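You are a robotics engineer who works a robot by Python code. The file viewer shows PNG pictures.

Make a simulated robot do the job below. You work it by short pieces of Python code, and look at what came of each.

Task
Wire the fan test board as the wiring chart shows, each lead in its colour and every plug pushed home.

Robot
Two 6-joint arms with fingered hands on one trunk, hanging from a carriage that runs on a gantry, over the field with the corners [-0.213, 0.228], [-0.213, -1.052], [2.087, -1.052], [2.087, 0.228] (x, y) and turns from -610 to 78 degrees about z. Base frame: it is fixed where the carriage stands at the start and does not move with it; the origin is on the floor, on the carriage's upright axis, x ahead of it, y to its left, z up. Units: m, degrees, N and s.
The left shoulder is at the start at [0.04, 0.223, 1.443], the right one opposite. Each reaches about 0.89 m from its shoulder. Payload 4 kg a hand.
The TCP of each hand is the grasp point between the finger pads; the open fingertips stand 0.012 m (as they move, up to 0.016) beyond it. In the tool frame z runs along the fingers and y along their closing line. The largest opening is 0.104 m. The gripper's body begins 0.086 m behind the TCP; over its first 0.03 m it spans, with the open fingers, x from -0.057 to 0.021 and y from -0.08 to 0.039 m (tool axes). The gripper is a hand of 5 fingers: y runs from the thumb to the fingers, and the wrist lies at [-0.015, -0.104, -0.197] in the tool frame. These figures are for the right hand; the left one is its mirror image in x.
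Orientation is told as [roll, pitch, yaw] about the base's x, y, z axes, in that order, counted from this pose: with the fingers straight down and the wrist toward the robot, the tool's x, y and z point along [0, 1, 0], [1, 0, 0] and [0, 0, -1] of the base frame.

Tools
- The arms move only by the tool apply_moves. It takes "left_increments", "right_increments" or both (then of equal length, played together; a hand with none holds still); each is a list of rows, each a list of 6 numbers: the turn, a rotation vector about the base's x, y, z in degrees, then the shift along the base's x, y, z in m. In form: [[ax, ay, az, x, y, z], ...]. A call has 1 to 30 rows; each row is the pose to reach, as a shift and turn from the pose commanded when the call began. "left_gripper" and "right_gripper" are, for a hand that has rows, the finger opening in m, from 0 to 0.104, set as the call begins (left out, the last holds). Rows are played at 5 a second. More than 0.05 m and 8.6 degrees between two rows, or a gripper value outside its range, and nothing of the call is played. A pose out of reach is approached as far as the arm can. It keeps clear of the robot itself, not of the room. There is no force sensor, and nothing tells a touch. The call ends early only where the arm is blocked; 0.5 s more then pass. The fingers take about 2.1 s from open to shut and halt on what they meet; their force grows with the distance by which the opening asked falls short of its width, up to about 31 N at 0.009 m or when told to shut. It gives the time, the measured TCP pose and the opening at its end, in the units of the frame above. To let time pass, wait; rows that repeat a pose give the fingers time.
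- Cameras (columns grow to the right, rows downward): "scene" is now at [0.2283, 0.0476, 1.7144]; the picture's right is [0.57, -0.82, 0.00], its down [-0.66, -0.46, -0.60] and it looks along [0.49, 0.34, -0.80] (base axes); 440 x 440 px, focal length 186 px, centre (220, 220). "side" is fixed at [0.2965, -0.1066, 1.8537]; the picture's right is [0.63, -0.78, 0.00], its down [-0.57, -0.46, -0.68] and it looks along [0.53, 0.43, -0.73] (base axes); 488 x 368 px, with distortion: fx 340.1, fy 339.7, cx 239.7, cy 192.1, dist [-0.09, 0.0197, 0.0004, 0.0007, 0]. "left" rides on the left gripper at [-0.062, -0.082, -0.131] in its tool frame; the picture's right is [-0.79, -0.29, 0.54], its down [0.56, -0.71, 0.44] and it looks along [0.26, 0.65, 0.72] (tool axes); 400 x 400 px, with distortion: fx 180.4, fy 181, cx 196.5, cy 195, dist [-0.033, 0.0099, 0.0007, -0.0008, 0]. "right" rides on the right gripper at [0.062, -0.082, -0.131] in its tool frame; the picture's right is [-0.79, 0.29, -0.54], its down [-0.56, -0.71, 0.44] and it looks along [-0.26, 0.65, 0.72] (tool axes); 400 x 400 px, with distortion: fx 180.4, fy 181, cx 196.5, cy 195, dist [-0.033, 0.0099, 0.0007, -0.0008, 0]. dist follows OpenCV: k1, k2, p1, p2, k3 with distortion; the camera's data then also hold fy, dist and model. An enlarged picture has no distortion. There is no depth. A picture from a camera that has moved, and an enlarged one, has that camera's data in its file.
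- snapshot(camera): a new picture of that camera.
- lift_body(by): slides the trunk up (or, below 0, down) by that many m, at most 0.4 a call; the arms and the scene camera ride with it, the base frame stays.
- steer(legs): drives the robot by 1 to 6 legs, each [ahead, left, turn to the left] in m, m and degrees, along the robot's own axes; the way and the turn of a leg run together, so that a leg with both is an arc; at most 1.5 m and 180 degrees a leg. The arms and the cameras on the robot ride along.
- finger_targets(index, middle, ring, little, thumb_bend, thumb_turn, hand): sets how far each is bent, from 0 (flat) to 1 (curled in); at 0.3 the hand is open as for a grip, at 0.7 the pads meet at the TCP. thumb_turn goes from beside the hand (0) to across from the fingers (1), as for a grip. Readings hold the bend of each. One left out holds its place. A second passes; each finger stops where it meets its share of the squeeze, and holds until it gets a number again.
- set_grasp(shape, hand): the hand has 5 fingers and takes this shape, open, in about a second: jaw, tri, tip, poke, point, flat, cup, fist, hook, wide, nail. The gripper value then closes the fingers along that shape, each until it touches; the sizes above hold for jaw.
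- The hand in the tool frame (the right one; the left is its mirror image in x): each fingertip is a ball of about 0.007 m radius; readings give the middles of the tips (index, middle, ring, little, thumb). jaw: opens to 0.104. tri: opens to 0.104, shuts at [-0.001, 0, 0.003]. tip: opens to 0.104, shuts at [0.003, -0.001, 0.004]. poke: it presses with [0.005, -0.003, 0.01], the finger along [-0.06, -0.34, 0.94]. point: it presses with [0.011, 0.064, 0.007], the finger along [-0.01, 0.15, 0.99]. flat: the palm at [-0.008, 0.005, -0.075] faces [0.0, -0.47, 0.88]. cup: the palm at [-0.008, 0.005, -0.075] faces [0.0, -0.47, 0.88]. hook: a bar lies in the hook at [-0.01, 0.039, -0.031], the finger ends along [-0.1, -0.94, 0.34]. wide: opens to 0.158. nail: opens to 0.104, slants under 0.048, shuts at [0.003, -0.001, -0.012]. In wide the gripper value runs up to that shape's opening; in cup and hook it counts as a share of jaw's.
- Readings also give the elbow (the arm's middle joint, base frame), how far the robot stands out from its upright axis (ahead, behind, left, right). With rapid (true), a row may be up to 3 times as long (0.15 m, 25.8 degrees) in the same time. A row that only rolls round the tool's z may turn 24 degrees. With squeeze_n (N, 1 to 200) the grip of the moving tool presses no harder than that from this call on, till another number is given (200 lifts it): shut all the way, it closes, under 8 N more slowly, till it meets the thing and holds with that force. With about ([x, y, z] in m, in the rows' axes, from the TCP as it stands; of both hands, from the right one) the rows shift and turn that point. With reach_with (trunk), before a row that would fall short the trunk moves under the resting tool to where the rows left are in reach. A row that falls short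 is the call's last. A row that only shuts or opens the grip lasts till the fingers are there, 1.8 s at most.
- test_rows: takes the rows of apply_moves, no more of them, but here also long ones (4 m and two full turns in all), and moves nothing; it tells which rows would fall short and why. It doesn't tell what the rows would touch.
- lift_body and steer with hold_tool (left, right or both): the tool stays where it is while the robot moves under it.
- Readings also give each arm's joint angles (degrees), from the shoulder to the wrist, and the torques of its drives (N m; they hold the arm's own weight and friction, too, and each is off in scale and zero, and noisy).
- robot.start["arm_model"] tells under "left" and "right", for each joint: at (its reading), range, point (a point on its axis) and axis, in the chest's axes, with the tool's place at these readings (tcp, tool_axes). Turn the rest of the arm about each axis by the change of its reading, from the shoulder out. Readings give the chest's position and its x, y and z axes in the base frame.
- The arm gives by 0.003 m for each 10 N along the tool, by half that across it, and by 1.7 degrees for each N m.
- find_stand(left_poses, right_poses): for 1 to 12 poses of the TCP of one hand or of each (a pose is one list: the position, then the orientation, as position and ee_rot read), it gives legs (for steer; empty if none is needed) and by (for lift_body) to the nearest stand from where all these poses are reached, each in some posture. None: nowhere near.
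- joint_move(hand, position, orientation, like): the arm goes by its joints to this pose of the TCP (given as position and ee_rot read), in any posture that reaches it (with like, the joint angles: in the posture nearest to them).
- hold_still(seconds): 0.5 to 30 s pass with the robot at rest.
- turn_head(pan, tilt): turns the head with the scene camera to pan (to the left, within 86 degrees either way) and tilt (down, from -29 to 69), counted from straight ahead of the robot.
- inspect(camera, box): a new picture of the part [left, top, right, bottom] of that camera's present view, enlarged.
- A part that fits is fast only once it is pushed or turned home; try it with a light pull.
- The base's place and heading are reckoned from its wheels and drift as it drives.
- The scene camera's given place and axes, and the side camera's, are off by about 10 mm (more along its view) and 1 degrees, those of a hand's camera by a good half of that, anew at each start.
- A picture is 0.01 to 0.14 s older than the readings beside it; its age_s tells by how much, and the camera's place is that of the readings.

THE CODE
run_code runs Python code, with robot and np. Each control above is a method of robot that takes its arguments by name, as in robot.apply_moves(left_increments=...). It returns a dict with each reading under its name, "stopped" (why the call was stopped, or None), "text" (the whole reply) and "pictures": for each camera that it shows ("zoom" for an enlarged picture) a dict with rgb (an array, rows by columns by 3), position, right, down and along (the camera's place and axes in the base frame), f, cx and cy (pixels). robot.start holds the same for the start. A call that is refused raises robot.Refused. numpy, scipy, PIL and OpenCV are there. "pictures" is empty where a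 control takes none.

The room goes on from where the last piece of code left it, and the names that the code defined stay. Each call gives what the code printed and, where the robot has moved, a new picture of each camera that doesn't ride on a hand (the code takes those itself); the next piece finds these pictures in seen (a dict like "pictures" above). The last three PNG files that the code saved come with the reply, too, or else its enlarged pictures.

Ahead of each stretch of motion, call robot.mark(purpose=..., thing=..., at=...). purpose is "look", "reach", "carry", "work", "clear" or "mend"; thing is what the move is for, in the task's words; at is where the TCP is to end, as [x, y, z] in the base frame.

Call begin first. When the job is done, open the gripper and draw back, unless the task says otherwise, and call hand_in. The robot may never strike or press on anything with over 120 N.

Request:
begin()

```text
The code runs in /workdir/runs/start0.
time: 0.0
left_position: [0.3981, 0.4202, 0.9661]
left_ee_rot: [0.0, 0.0, -0.1]
left_gripper_width: 0.1036
left_shape: jaw
left_bend: [0.3, 0.3, 0.3, 0.3, 0.3, 0.98]
left_fingertips: [[-0.011, 0.0578, 0.0035], [0.0101, 0.0592, 0.0042], [0.0309, 0.0593, 0.0005], [0.0546, 0.0545, -0.0191], [0.0009, -0.0589, 0.003]]
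left_joint angles: [-20.4, 38.8, 0.0, 114.1, 24.9, -53.3, 18.6]
left_joint torques: [4.62, 9.91, -0.17, 6.22, -1.08, 0.7, 0.02]
left_elbow: [-0.0268, 0.4384, 1.1794]
right_position: [0.6232, -0.0253, 0.9434]
right_ee_rot: [0.0, 0.1, -0.5]
right_gripper_width: 0.1038
right_shape: jaw
right_bend: [0.3, 0.3, 0.3, 0.3, 0.3, 0.98]
right_fingertips: [[0.0103, 0.0578, 0.003], [-0.0102, 0.0588, 0.004], [-0.0311, 0.0599, -0.0001], [-0.0547, 0.0554, -0.0189], [0.0003, -0.0589, 0.0018]]
right_joint angles: [26.6, -14.1, 0.0, 65.8, 162.9, 56.4, -172.5]
right_joint torques: [11.69, -6.04, 0.93, 10.49, 0.42, -0.91, -0.06]
right_elbow: [0.2176, -0.1373, 1.1573]
trunk travel left (down, up): [-0.616, 0.184]
robot x, y, heading: [-0.0002, 0.0004, -0.2]
stands out: [0.699, 0.094, 0.514, 0.29]
chest position: [0.0006, 0.0002, 1.4428]
chest axes: [[1.0, 0.0, 0.0], [0.0, 1.0, 0.0], [0.0, 0.0, 1.0]]
head pan, tilt: [34.9, 53.0]
at 0 s; pictures: scene, side
```

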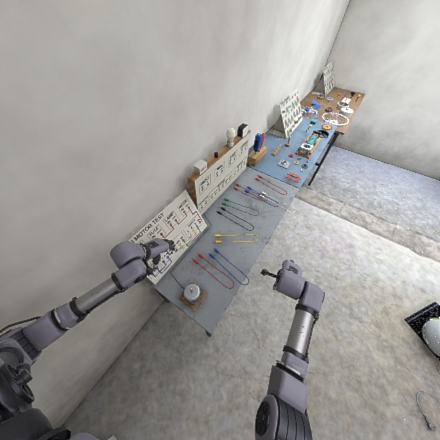

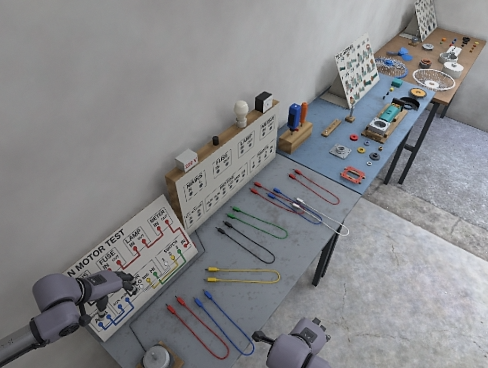

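```python
import numpy as np, cv2, json
from PIL import Image
print(robot.start.keys())
print({k:v for k,v in robot.start.items() if k not in('pictures',)})
for c,p in robot.start['pictures'].items():
    print(c,{k:v for k,v in p.items() if k!='rgb'})
r=robot.inspect(camera='side',box=[60,190,210,340])
print(r['text'])
r=robot.inspect(camera='side',box=[160,90,300,230])
r=robot.inspect(camera='side',box=[150,160,360,368])
```

```text
dict_keys(['stopped', 'text', 'time', 'left_position', 'left_ee_rot', 'left_gripper_width', 'left_shape', 'left_bend', 'left_fingertips', 'left_joint angles', 'left_joint torques', 'left_elbow', 'right_position', 'right_ee_rot', 'right_gripper_width', 'right_shape', 'right_bend', 'right_fingertips', 'right_joint angles', 'right_joint torques', 'right_elbow', 'trunk travel left (down, up)', 'robot x, y, heading', 'stands out', 'chest position', 'chest axes', 'head pan, tilt', 'pictures', 'arm_model'])
{'stopped': None, 'text': 'time: 0.0\nleft_position: [0.3981, 0.4202, 0.9661]\nleft_ee_rot: [0.0, 0.0, -0.1]\nleft_gripper_width: 0.1036\nleft_shape: jaw\nleft_bend: [0.3, 0.3, 0.3, 0.3, 0.3, 0.98]\nleft_fingertips: [[-0.011, 0.0578, 0.0035], [0.0101, 0.0592, 0.0042], [0.0309, 0.0593, 0.0005], [0.0546, 0.0545, -0.0191], [0.0009, -0.0589, 0.003]]\nleft_joint angles: [-20.4, 38.8, 0.0, 114.1, 24.9, -53.3, 18.6]\nleft_joint torques: [4.62, 9.91, -0.17, 6.22, -1.08, 0.7, 0.02]\nleft_elbow: [-0.0268, 0.4384, 1.1794]\nright_position: [0.6232, -0.0253, 0.9434]\nright_ee_rot: [0.0, 0.1, -0.5]\nright_gripper_width: 0.1038\nright_shape: jaw\nright_bend: [0.3, 0.3, 0.3, 0.3, 0.3, 0.98]\nright_fingertips: [[0.0103, 0.0578, 0.003], [-0.0102, 0.0588, 0.004], [-0.0311, 0.0599, -0.0001], [-0.0547, 0.0554, -0.0189], [0.0003, -0.0589, 0.0018]]\nright_joint angles: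 [26.6, -14.1, 0.0, 65.8, 162.9, 56.4, -172.5]\nright_joint torques: [11.69, -6.04, 0.93, 10.49, 0.42, -0.91, -0.06]\nright_elbow: [0.2176, -0.1373, 1.1573]\ntrunk travel left (down, up): [-0.616, 0.184]\nrobot x, y, heading: [-0.0002, 0.0004, -0.2]\nstands out: [0.699, 0.094, 0.514, 0.29]\nchest position: [0.0006, 0.0002, 1.4428]\nchest axes: [[1.0, 0.0, 0.0], [0.0, 1.0, 0.0], [0.0, 0.0, 1.0]]\nhead pan, tilt: [34.9, 53.0]', 'time': 0.0, 'left_position': [0.3981, 0.4202, 0.9661], 'left_ee_rot': [0.0, 0.0, -0.1], 'left_gripper_width': 0.1036, 'left_shape': 'jaw', 'left_bend': [0.3, 0.3, 0.3, 0.3, 0.3, 0.98], 'left_fingertips': [[-0.011, 0.0578, 0.0035], [0.0101, 0.0592, 0.0042], [0.0309, 0.0593, 0.0005], [0.0546, 0.0545, -0.0191], [0.0009, -0.0589, 0.003]], 'left_joint angles': [-20.4, 38.8, 0.0, 114.1, 24.9, -53.3, 18.6], 'left_joint torques': [4.62, 9.91, -0.17, 6.22, -1.08, 0.7, 0.02], 'left_elbow': [-0.0268, 0.4384, 1.1794], 'right_position': [0.6232, -0.0253, 0.9434], 'right_ee_rot': [0.0, 0.1, -0.5], 'right_gripper_width': 0.1038, 'right_shape': 'jaw', 'right_bend': [0.3, 0.3, 0.3, 0.3, 0.3, 0.98], 'right_fingertips': [[0.0103, 0.0578, 0.003], [-0.0102, 0.0588, 0.004], [-0.0311, 0.0599, -0.0001], [-0.0547, 0.0554, -0.0189], [0.0003, -0.0589, 0.0018]], 'right_joint angles': [26.6, -14.1, 0.0, 65.8, 162.9, 56.4, -172.5], 'right_joint torques': [11.69, -6.04, 0.93, 10.49, 0.42, -0.91, -0.06], 'right_elbow': [0.2176, -0.1373, 1.1573], 'trunk travel left (down, up)': [-0.616, 0.184], 'robot x, y, heading': [-0.0002, 0.0004, -0.2], 'stands out': [0.699, 0.094, 0.514, 0.29], 'chest position': [0.0006, 0.0002, 1.4428], 'chest axes': [[1.0, 0.0, 0.0], [0.0, 1.0, 0.0], [0.0, 0.0, 1.0]], 'head pan, tilt': [34.9, 53.0], 'arm_model': {'left': {'at': [-20.41, 38.77, 0.0, 114.06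, 24.89, -53.26, 18.58], 'range': [[-66.0, 170.0], [-23.0, 147.0], [0.0, 0.0], [2.0, 144.0], [-164.0, 164.0], [-115.0, 115.0], [-172.0, 172.0]], 'point': [[0.04, 0.1523, 0.0], [0.04, 0.223, 0.0], [0.0119, 0.2876, -0.0754], [-0.0252, 0.4385, -0.262], [0.0744, 0.4305, -0.2885], [0.2934, 0.4362, -0.2808], [0.3265, 0.4362, -0.3248]], 'axis': [[0.0, -1.0, 0.0], [0.9372, 0.0, -0.3487], [0.0, 0.0, 0.0], [-0.2183, -0.7797, -0.5869], [-0.9667, 0.2553, 0.0205], [-0.2544, -0.9479, -0.1917], [-0.6018, 0.0, 0.7986]], 'slides': [False, False, False, False, False, False, False], 'tcp': [0.3978, 0.4212, -0.4781], 'tool_axes': [[-0.0001, 1.0, -0.0001], [1.0, 0.0001, 0.0], [0.0, -0.0001, -1.0]]}, 'right': {'at': [26.64, -14.06, 0.0, 65.81, 162.87, 56.36, -172.46], 'range': [[-66.0, 170.0], [-23.0, 147.0], [0.0, 0.0], [2.0, 144.0], [-164.0, 164.0], [-115.0, 115.0], [-172.0, 172.0]], 'point': [[0.04, -0.1524, 0.0], [0.04, -0.223, 0.0], [0.0849, -0.1979, -0.0895], [0.2167, -0.1394, -0.2848], [0.3159, -0.1228, -0.309], [0.5186, -0.0398, -0.3027], [0.5517, -0.0402, -0.3466]], 'axis': [[0.0, -1.0, 0.0], [-0.8938, 0.0, -0.4484], [0.0, 0.0, 0.0], [0.1089, -0.97, -0.2171], [0.9936, 0.0995, 0.0538], [-0.0951, 0.9923, -0.0796], [0.6015, -0.0065, -0.7989]], 'slides': [False, False, False, False, False, False, False], 'tcp': [0.6231, -0.026, -0.5], 'tool_axes': [[0.0098, 1.0, -0.0007], [1.0, -0.0098, -0.0004], [-0.0004, -0.0007, -1.0]]}}}
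scene {'position': array([0.2283, 0.0476, 1.7144]), 'right': array([ 0.5716, -0.8206,  0.    ]), 'down': array([-0.6552, -0.4564, -0.602 ]), 'along': array([ 0.494 ,  0.3441, -0.7985]), 'f': 186.0, 'cx': 220.0, 'cy': 220.0, 'age_s': 0.119}
right {'position': array([0.5418, 0.0379, 1.0753]), 'right': array([ 0.281 , -0.7908,  0.5438]), 'down': array([-0.7116, -0.5519, -0.4349]), 'along': array([ 0.644 , -0.2647, -0.7178]), 'f': 180.4, 'cx': 196.5, 'cy': 195.0, 'fy': 181.0, 'dist': array([-0.033 ,  0.0099,  0.0007, -0.0008,  0.    ]), 'model': 'radial', 'age_s': 0.105}
left {'position': array([0.3175, 0.3589, 1.0966]), 'right': array([-0.2897, -0.7893, -0.5414]), 'down': array([-0.7058,  0.5583, -0.4362]), 'along': array([ 0.6464,  0.2558, -0.7188]), 'f': 180.4, 'cx': 196.5, 'cy': 195.0, 'fy': 181.0, 'dist': array([-0.033 ,  0.0099,  0.0007, -0.0008,  0.    ]), 'model': 'radial', 'age_s': 0.122}
side {'position': array([ 0.2965, -0.1066,  1.8537]), 'right': array([ 0.6292, -0.7773,  0.    ]), 'down': array([-0.5705, -0.4619, -0.6791]), 'along': array([ 0.5278,  0.4273, -0.734 ]), 'f': 340.1, 'cx': 239.7, 'cy': 192.1, 'fy': 339.7, 'dist': array([-0.09  ,  0.0197,  0.0004,  0.0007,  0.    ]), 'model': 'radial', 'age_s': 0.113}
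2.38 times; it has an f, cx and cy of its own
at 0 s; pictures: 002_zoom.png, 003_zoom.png, 004_zoom.png
```

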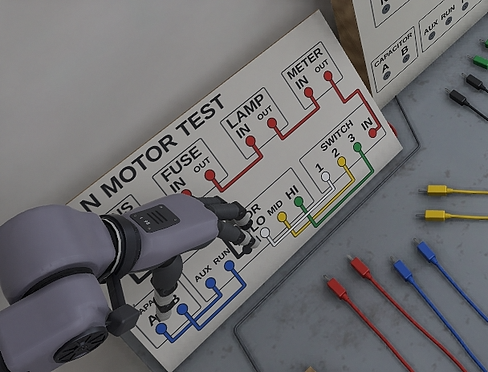

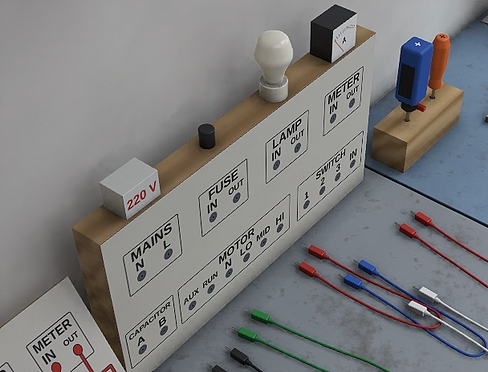

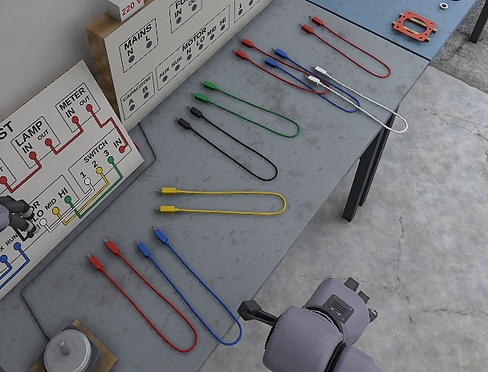

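```python
def save(p,name,scale=1):
    im=Image.fromarray(np.asarray(p['rgb']).astype('uint8'))
    if scale!=1: im=im.resize((int(im.width*scale),int(im.height*scale)),Image.LANCZOS)
    im.save(name)
r=robot.snapshot(camera='left'); print(r['pictures'].keys()); save(r['pictures']['left'],'l.png',2)
r=robot.snapshot(camera='right'); save(r['pictures']['right'],'r.png',2)
r=robot.inspect(camera='scene',box=[120,185,220,285]); save(r['pictures']['zoom'],'s.png',2)
print({k:v for k,v in r['pictures']['zoom'].items() if k!='rgb'})
```

```text
dict_keys(['left'])
{'position': array([0.2283, 0.0476, 1.7144]), 'right': array([ 0.5716, -0.8206,  0.    ]), 'down': array([-0.6552, -0.4564, -0.602 ]), 'along': array([ 0.494 ,  0.3441, -0.7985]), 'f': 818.4, 'cx': 440.0, 'cy': 154.0, 'age_s': 0.119}
at 0 s; pictures: l.png, r.png, s.png
```

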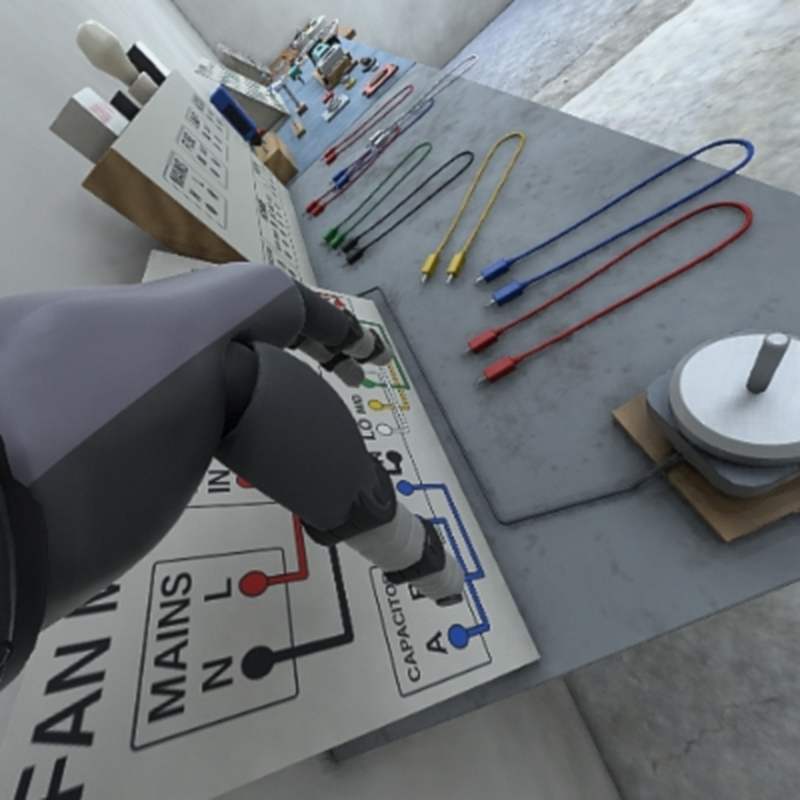

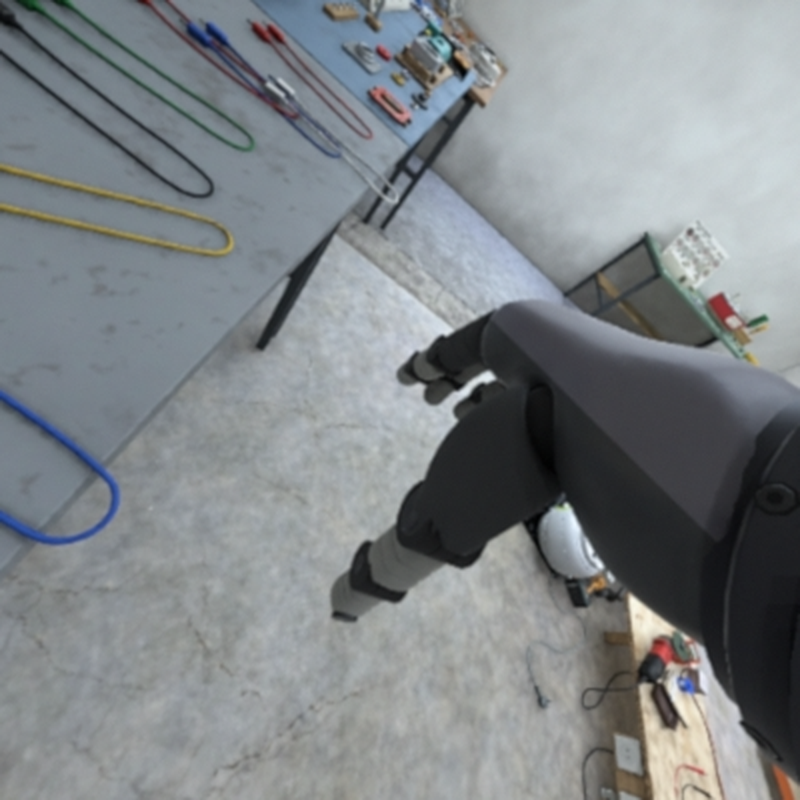

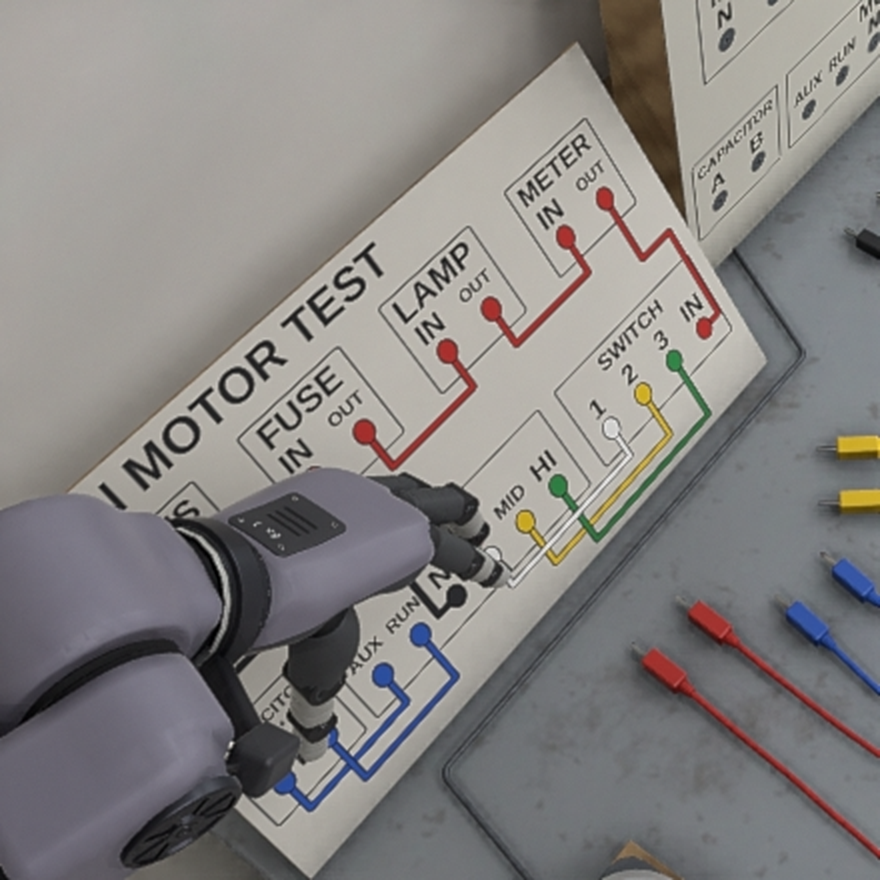

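```python
r=robot.inspect(camera='side',box=[240,155,360,245]); save(r['pictures']['zoom'],'a.png',2)
r=robot.inspect(camera='scene',box=[225,150,315,240]); save(r['pictures']['zoom'],'b.png',2)
r=robot.inspect(camera='scene',box=[185,120,275,210]); save(r['pictures']['zoom'],'c.png',2)
```

```text
at 0 s; pictures: a.png, b.png, c.png
```

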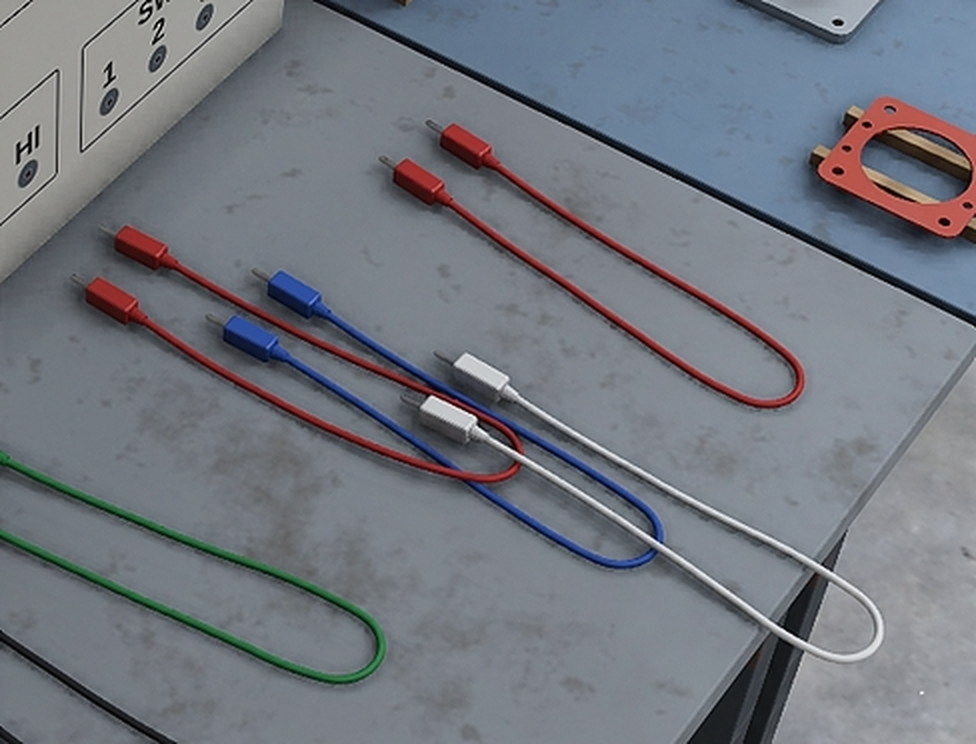

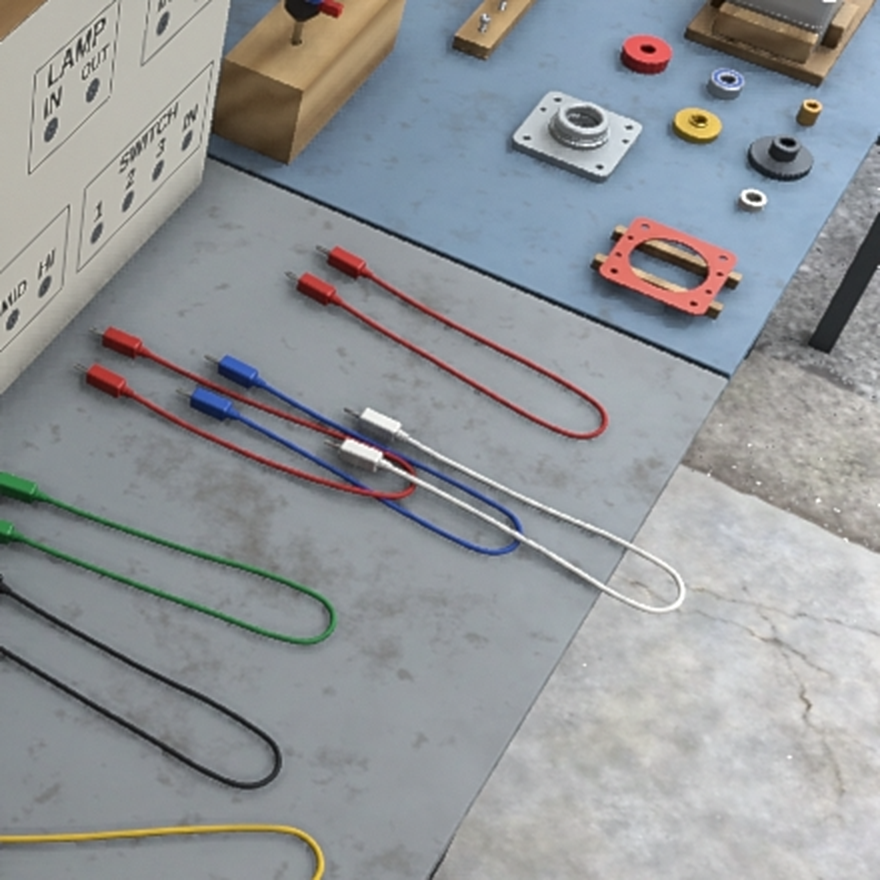

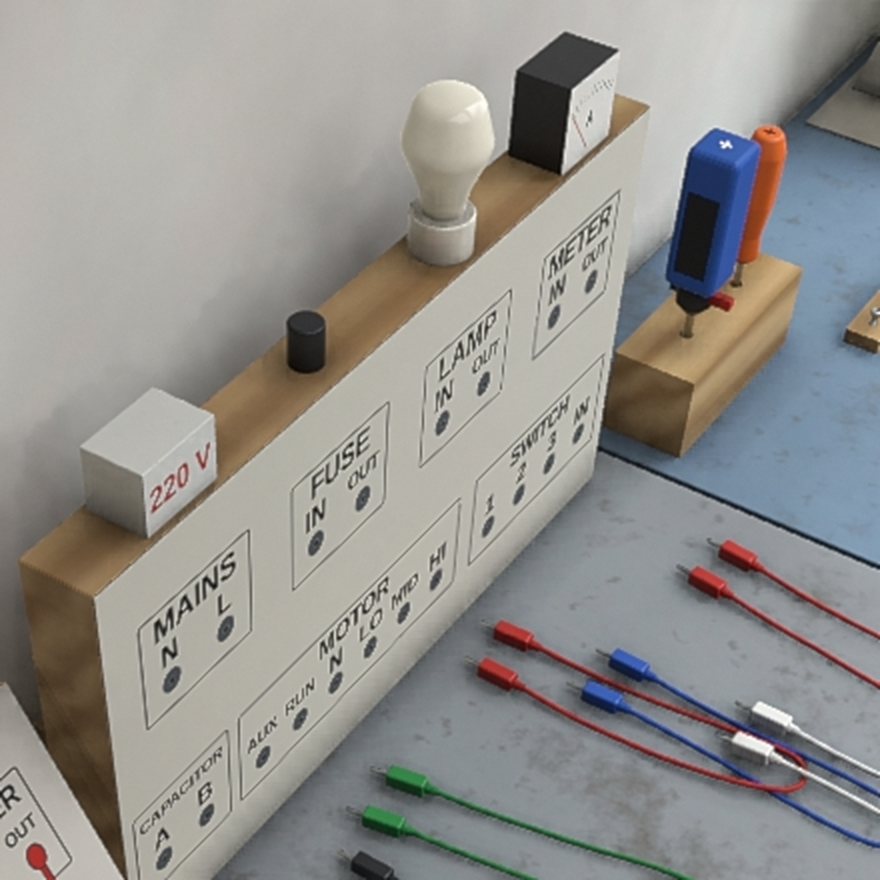

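```python
r=robot.inspect(camera='side',box=[150,200,230,270]); save(r['pictures']['zoom'],'a.png',2)
r=robot.inspect(camera='scene',box=[140,220,260,340]); save(r['pictures']['zoom'],'b.png',2)
r=robot.inspect(camera='left',box=[130,100,270,240]); save(r['pictures']['zoom'],'c.png',2)
```

```text
at 0 s; pictures: a.png, b.png, c.png
```

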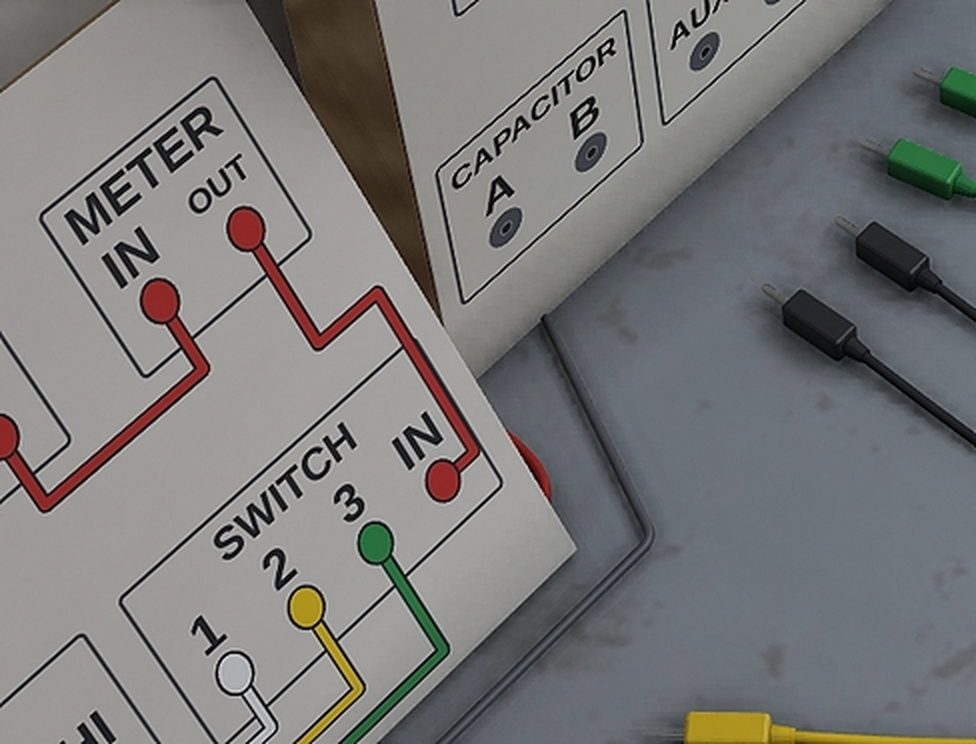

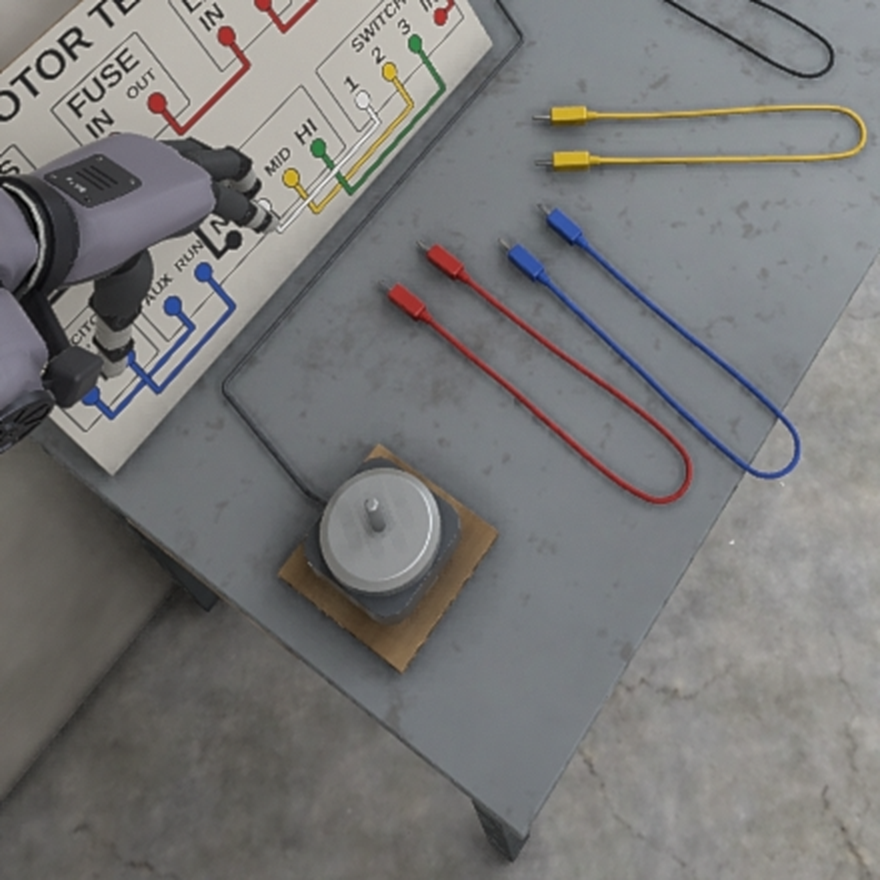

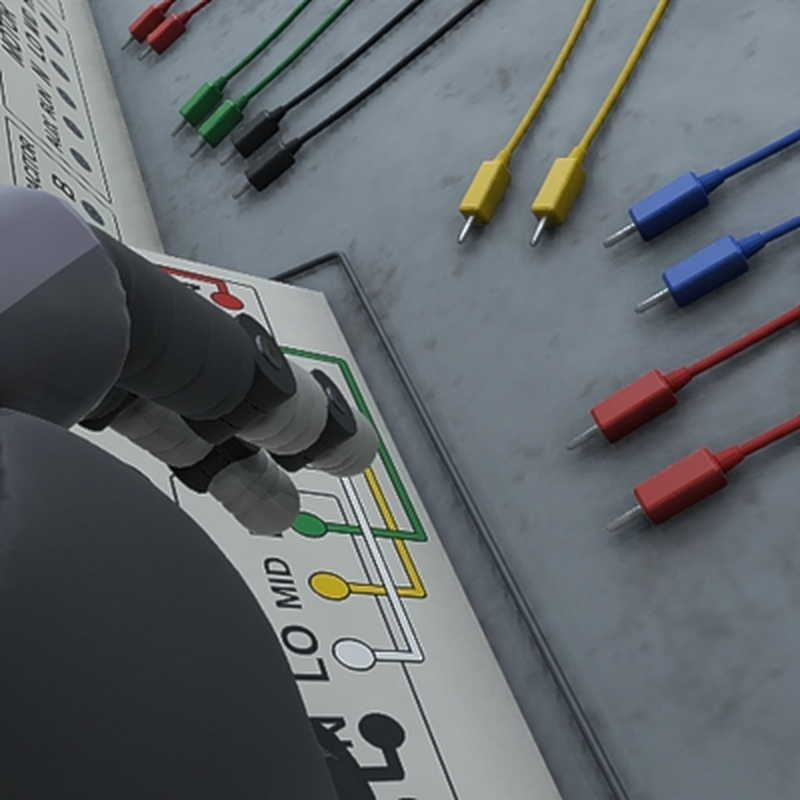

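```python
def ray(p,u,v):
    f=p['f']; fy=p.get('fy',f)
    if 'dist' in p and p['dist'] is not None:
        K=np.array([[f,0,p['cx']],[0,fy,p['cy']],[0,0,1.]])
        x,y=cv2.undistortPointsIter(np.array([[[u,v]]],float),K,np.array(p['dist']),None,None,(3,50,1e-9))[0,0]
    else:
        x,y=(u-p['cx'])/f,(v-p['cy'])/fy
    d=np.array(p['along'])+x*np.array(p['right'])+y*np.array(p['down'])
    return np.array(p['position']),d/np.linalg.norm(d)
def proj(p,X):
    X=np.atleast_2d(X)-p['position']
    z=X@p['along']; x=X@p['right']/z; y=X@p['down']/z
    if 'dist' in p and p['dist'] is not None:
        k1,k2,p1,p2,k3=p['dist']; r2=x*x+y*y; s=1+k1*r2+k2*r2**2+k3*r2**3
        x,y=x*s+2*p1*x*y+p2*(r2+2*x*x), y*s+p1*(r2+2*y*y)+2*p2*x*y
    return np.stack([p['f']*x+p['cx'],p.get('fy',p['f'])*y+p['cy']],1)
def tri(rays):
    A=np.zeros((3,3));b=np.zeros(3)
    for o,d in rays:
        M=np.eye(3)-np.outer(d,d);A+=M;b+=M@o
    X=np.linalg.solve(A,b)
    return X,[float(np.linalg.norm(np.cross(X-o,d))) for o,d in rays]
def onplane(p,u,v,z=None,n=None,p0=None):
    o,d=ray(p,u,v)
    if z is not None: n=np.array([0,0,1.]);p0=np.array([0,0,z])
    return o+d*((p0-o)@n)/(d@n)
def zoom(cam,box):
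    return robot.inspect(camera=cam,box=[int(b) for b in box])['pictures']['zoom']
Z={}
Z['side1']=zoom('side',[150,240,310,360]); 
Z['scene1']=zoom('scene',[180,215,280,315])
Z['left1']=zoom('left',[190,50,390,250])
for k in Z: save(Z[k],k+'.png',2); print(k,Z[k]['rgb'].shape,Z[k]['f'],Z[k]['cx'],Z[k]['cy'])
```

```text
side1 (372, 488, 3) 1009.6 274.1 -141.8
scene1 (440, 440, 3) 818.4 176.0 22.0
left1 (400, 400, 3) 349.8 12.6 290.1
at 0 s; pictures: side1.png, scene1.png, left1.png
```

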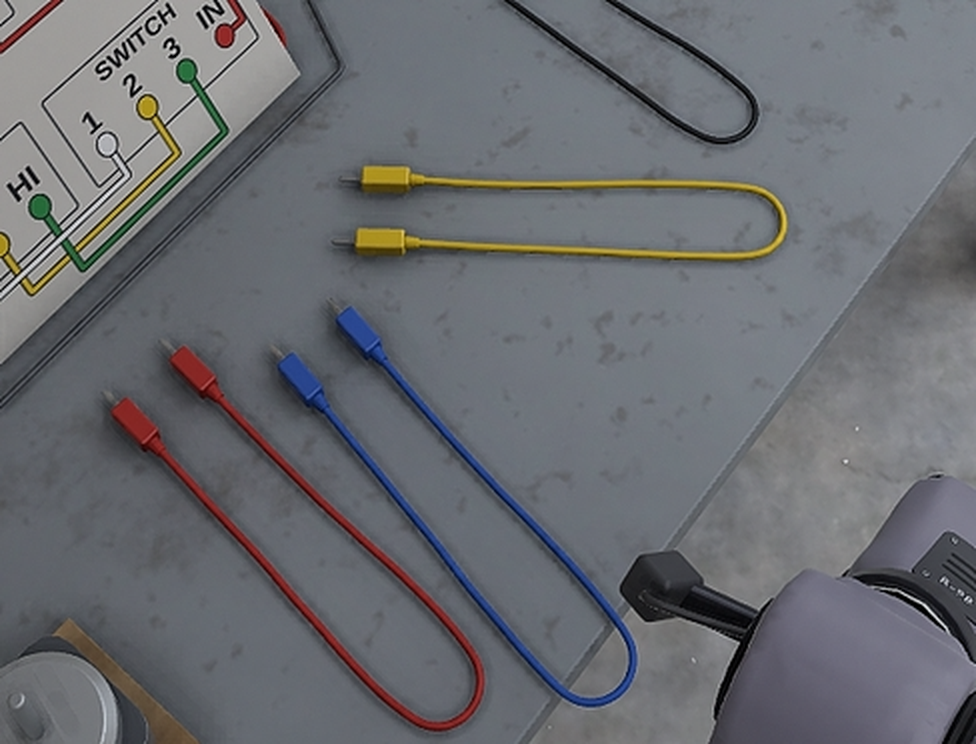

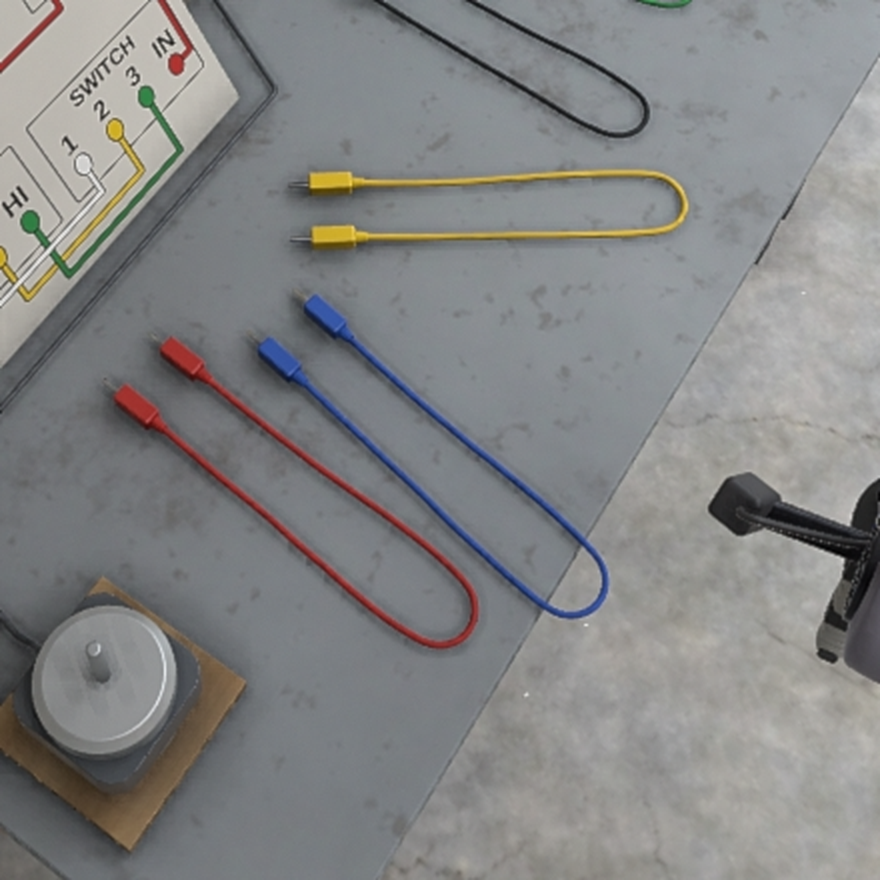

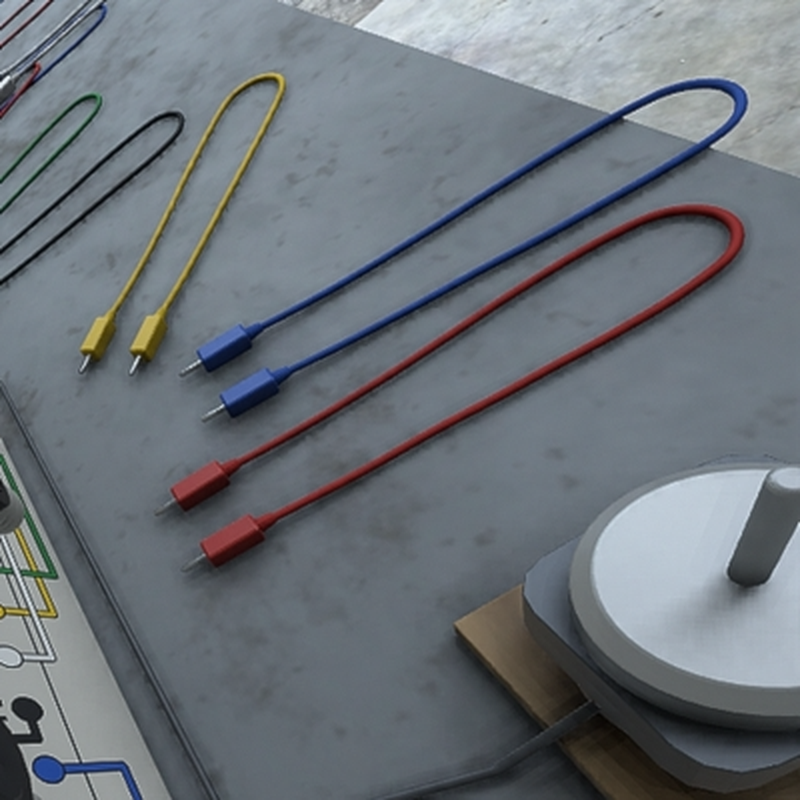

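```python
pts={'r1':[(133,423),(136,405),(232,541)],'r2':[(193,369),(182,357),(201,485)],'b1':[(299,377),(279,358),(249,392)],'b2':[(358,331),(325,315),(224,347)],'y1':[(380,240),(333,236),(149,336)],'y2':[(386,179),(331,183),(98,335)]}
for k,v in pts.items():
    rs=[ray(Z[n],u/2,w/2) for n,(u,w) in zip(['side1','scene1','left1'],v)]
    print(k,np.round(tri(rs)[0],4),np.round(tri(rs)[1],4), np.round(tri(rs[1:])[0],4), np.round(tri([rs[0],rs[2]])[0],4))
Z['side2']=zoom('side',[165,115,290,235]); 
Z['scene2']=zoom('scene',[185,130,265,220])
Z['left2']=zoom('left',[30,20,190,160])
for k in ['side2','scene2','left2']: save(Z[k],k+'.png',2); print(k,Z[k]['rgb'].shape,Z[k]['f'],Z[k]['cx'],Z[k]['cy'])
```

```text
r1 [0.4969 0.3585 0.8363] [0.0201 0.0227 0.0037] [0.4704 0.3588 0.8832] [0.5125 0.3529 0.8132]
r2 [0.5367 0.3561 0.8334] [0.0201 0.0233 0.0037] [0.5088 0.3573 0.8751] [0.5531 0.3496 0.8126]
b1 [0.5704 0.311  0.8295] [0.0202 0.0227 0.0035] [0.5443 0.3171 0.8644] [0.5865 0.3024 0.812 ]
b2 [0.6095 0.3049 0.828 ] [0.0205 0.0232 0.0035] [0.5823 0.3117 0.8603] [0.626  0.2958 0.812 ]
y1 [0.6563 0.3313 0.8286] [0.0203 0.024  0.0043] [0.6273 0.336  0.8589] [0.6731 0.3225 0.8136]
y2 [0.6866 0.354  0.8296] [0.0202 0.0243 0.0046] [0.6572 0.3573 0.8584] [0.7033 0.3457 0.8154]
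side2 (372, 488, 3) 1045.4 282.1 239.5
scene2 (440, 440, 3) 909.3 195.6 440.0
left2 (400, 400, 3) 439.4 415.8 461.0
at 0 s; pictures: side2.png, scene2.png, left2.png
```

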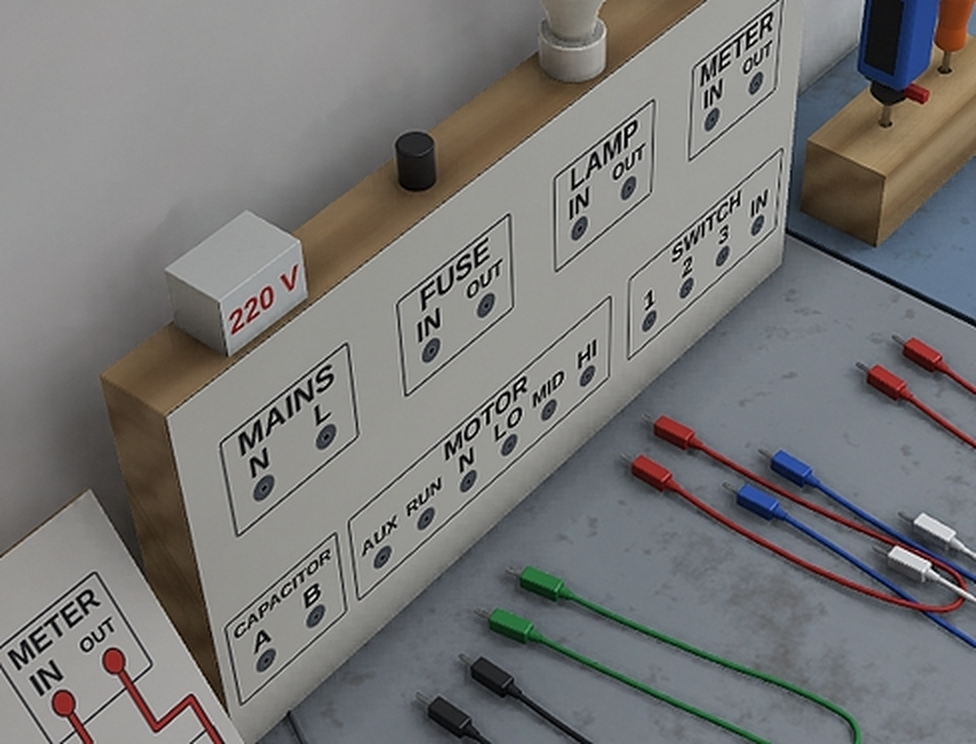

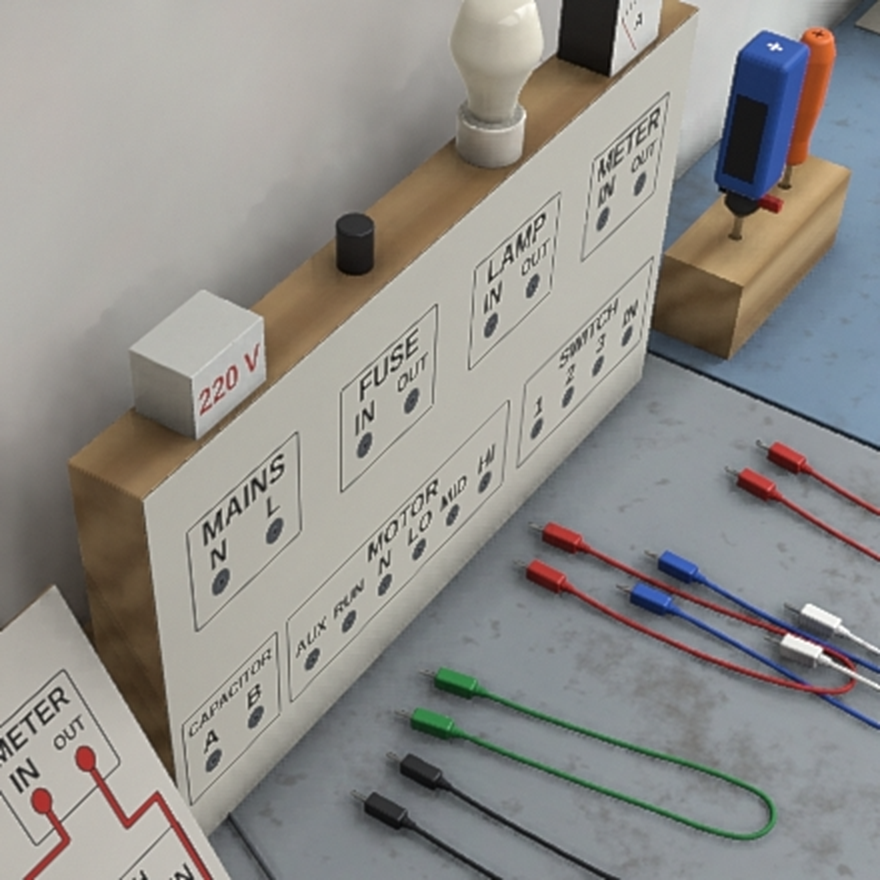

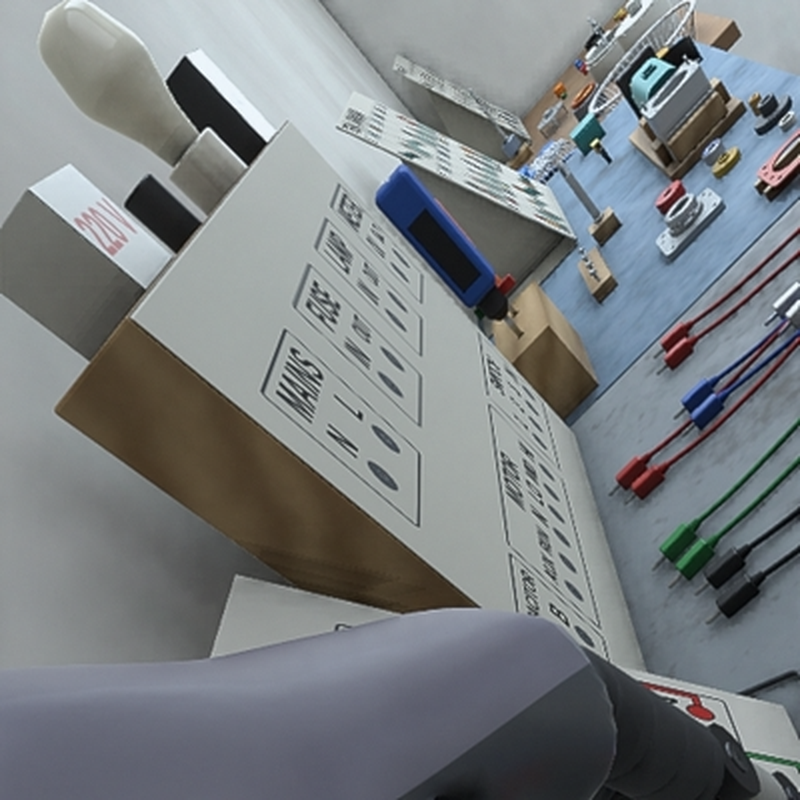

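```python
from scipy.spatial.transform import Rotation as Rot
R0=np.array([[0,1,0],[1,0,0],[0,0,-1.]]).T
def Rtool(rpy): return Rot.from_euler('xyz',rpy,degrees=True).as_matrix()@R0
def tips(r,h): 
    return np.array(r[h+'_position'])+np.array(r[h+'_fingertips'])@Rtool(r[h+'_ee_rot']).T
S=robot.start
def overlay(p,X,name,scale=2,col=(255,0,255),rad=None,corr=None):
    im=np.array(Image.fromarray(np.asarray(p['rgb']).astype('uint8')).resize((p['rgb'].shape[1]*scale,p['rgb'].shape[0]*scale),Image.LANCZOS))
    for x,(u,v) in zip(X,proj(p,X)):
        c=(int(round((u)*scale)),int(round((v)*scale)))
        cv2.drawMarker(im,c,col,cv2.MARKER_CROSS,9,1)
        if rad: cv2.circle(im,c,int(round(rad*p['f']*scale/((x-p['position'])@p['along']))),col,1)
    Image.fromarray(im).save(name)
Z['sideF']=zoom('side',[75,262,157,324]); overlay(Z['sideF'],tips(S,'left'),'a.png',rad=.007)
Z['sceneF']=zoom('scene',[125,215,199,289]); overlay(Z['sceneF'],tips(S,'left'),'b.png',rad=.007)
Z['leftF']=zoom('left',[130,140,310,320]); overlay(Z['leftF'],tips(S,'left'),'c.png',rad=.007)
```

```text
at 0 s; pictures: a.png, b.png, c.png
```

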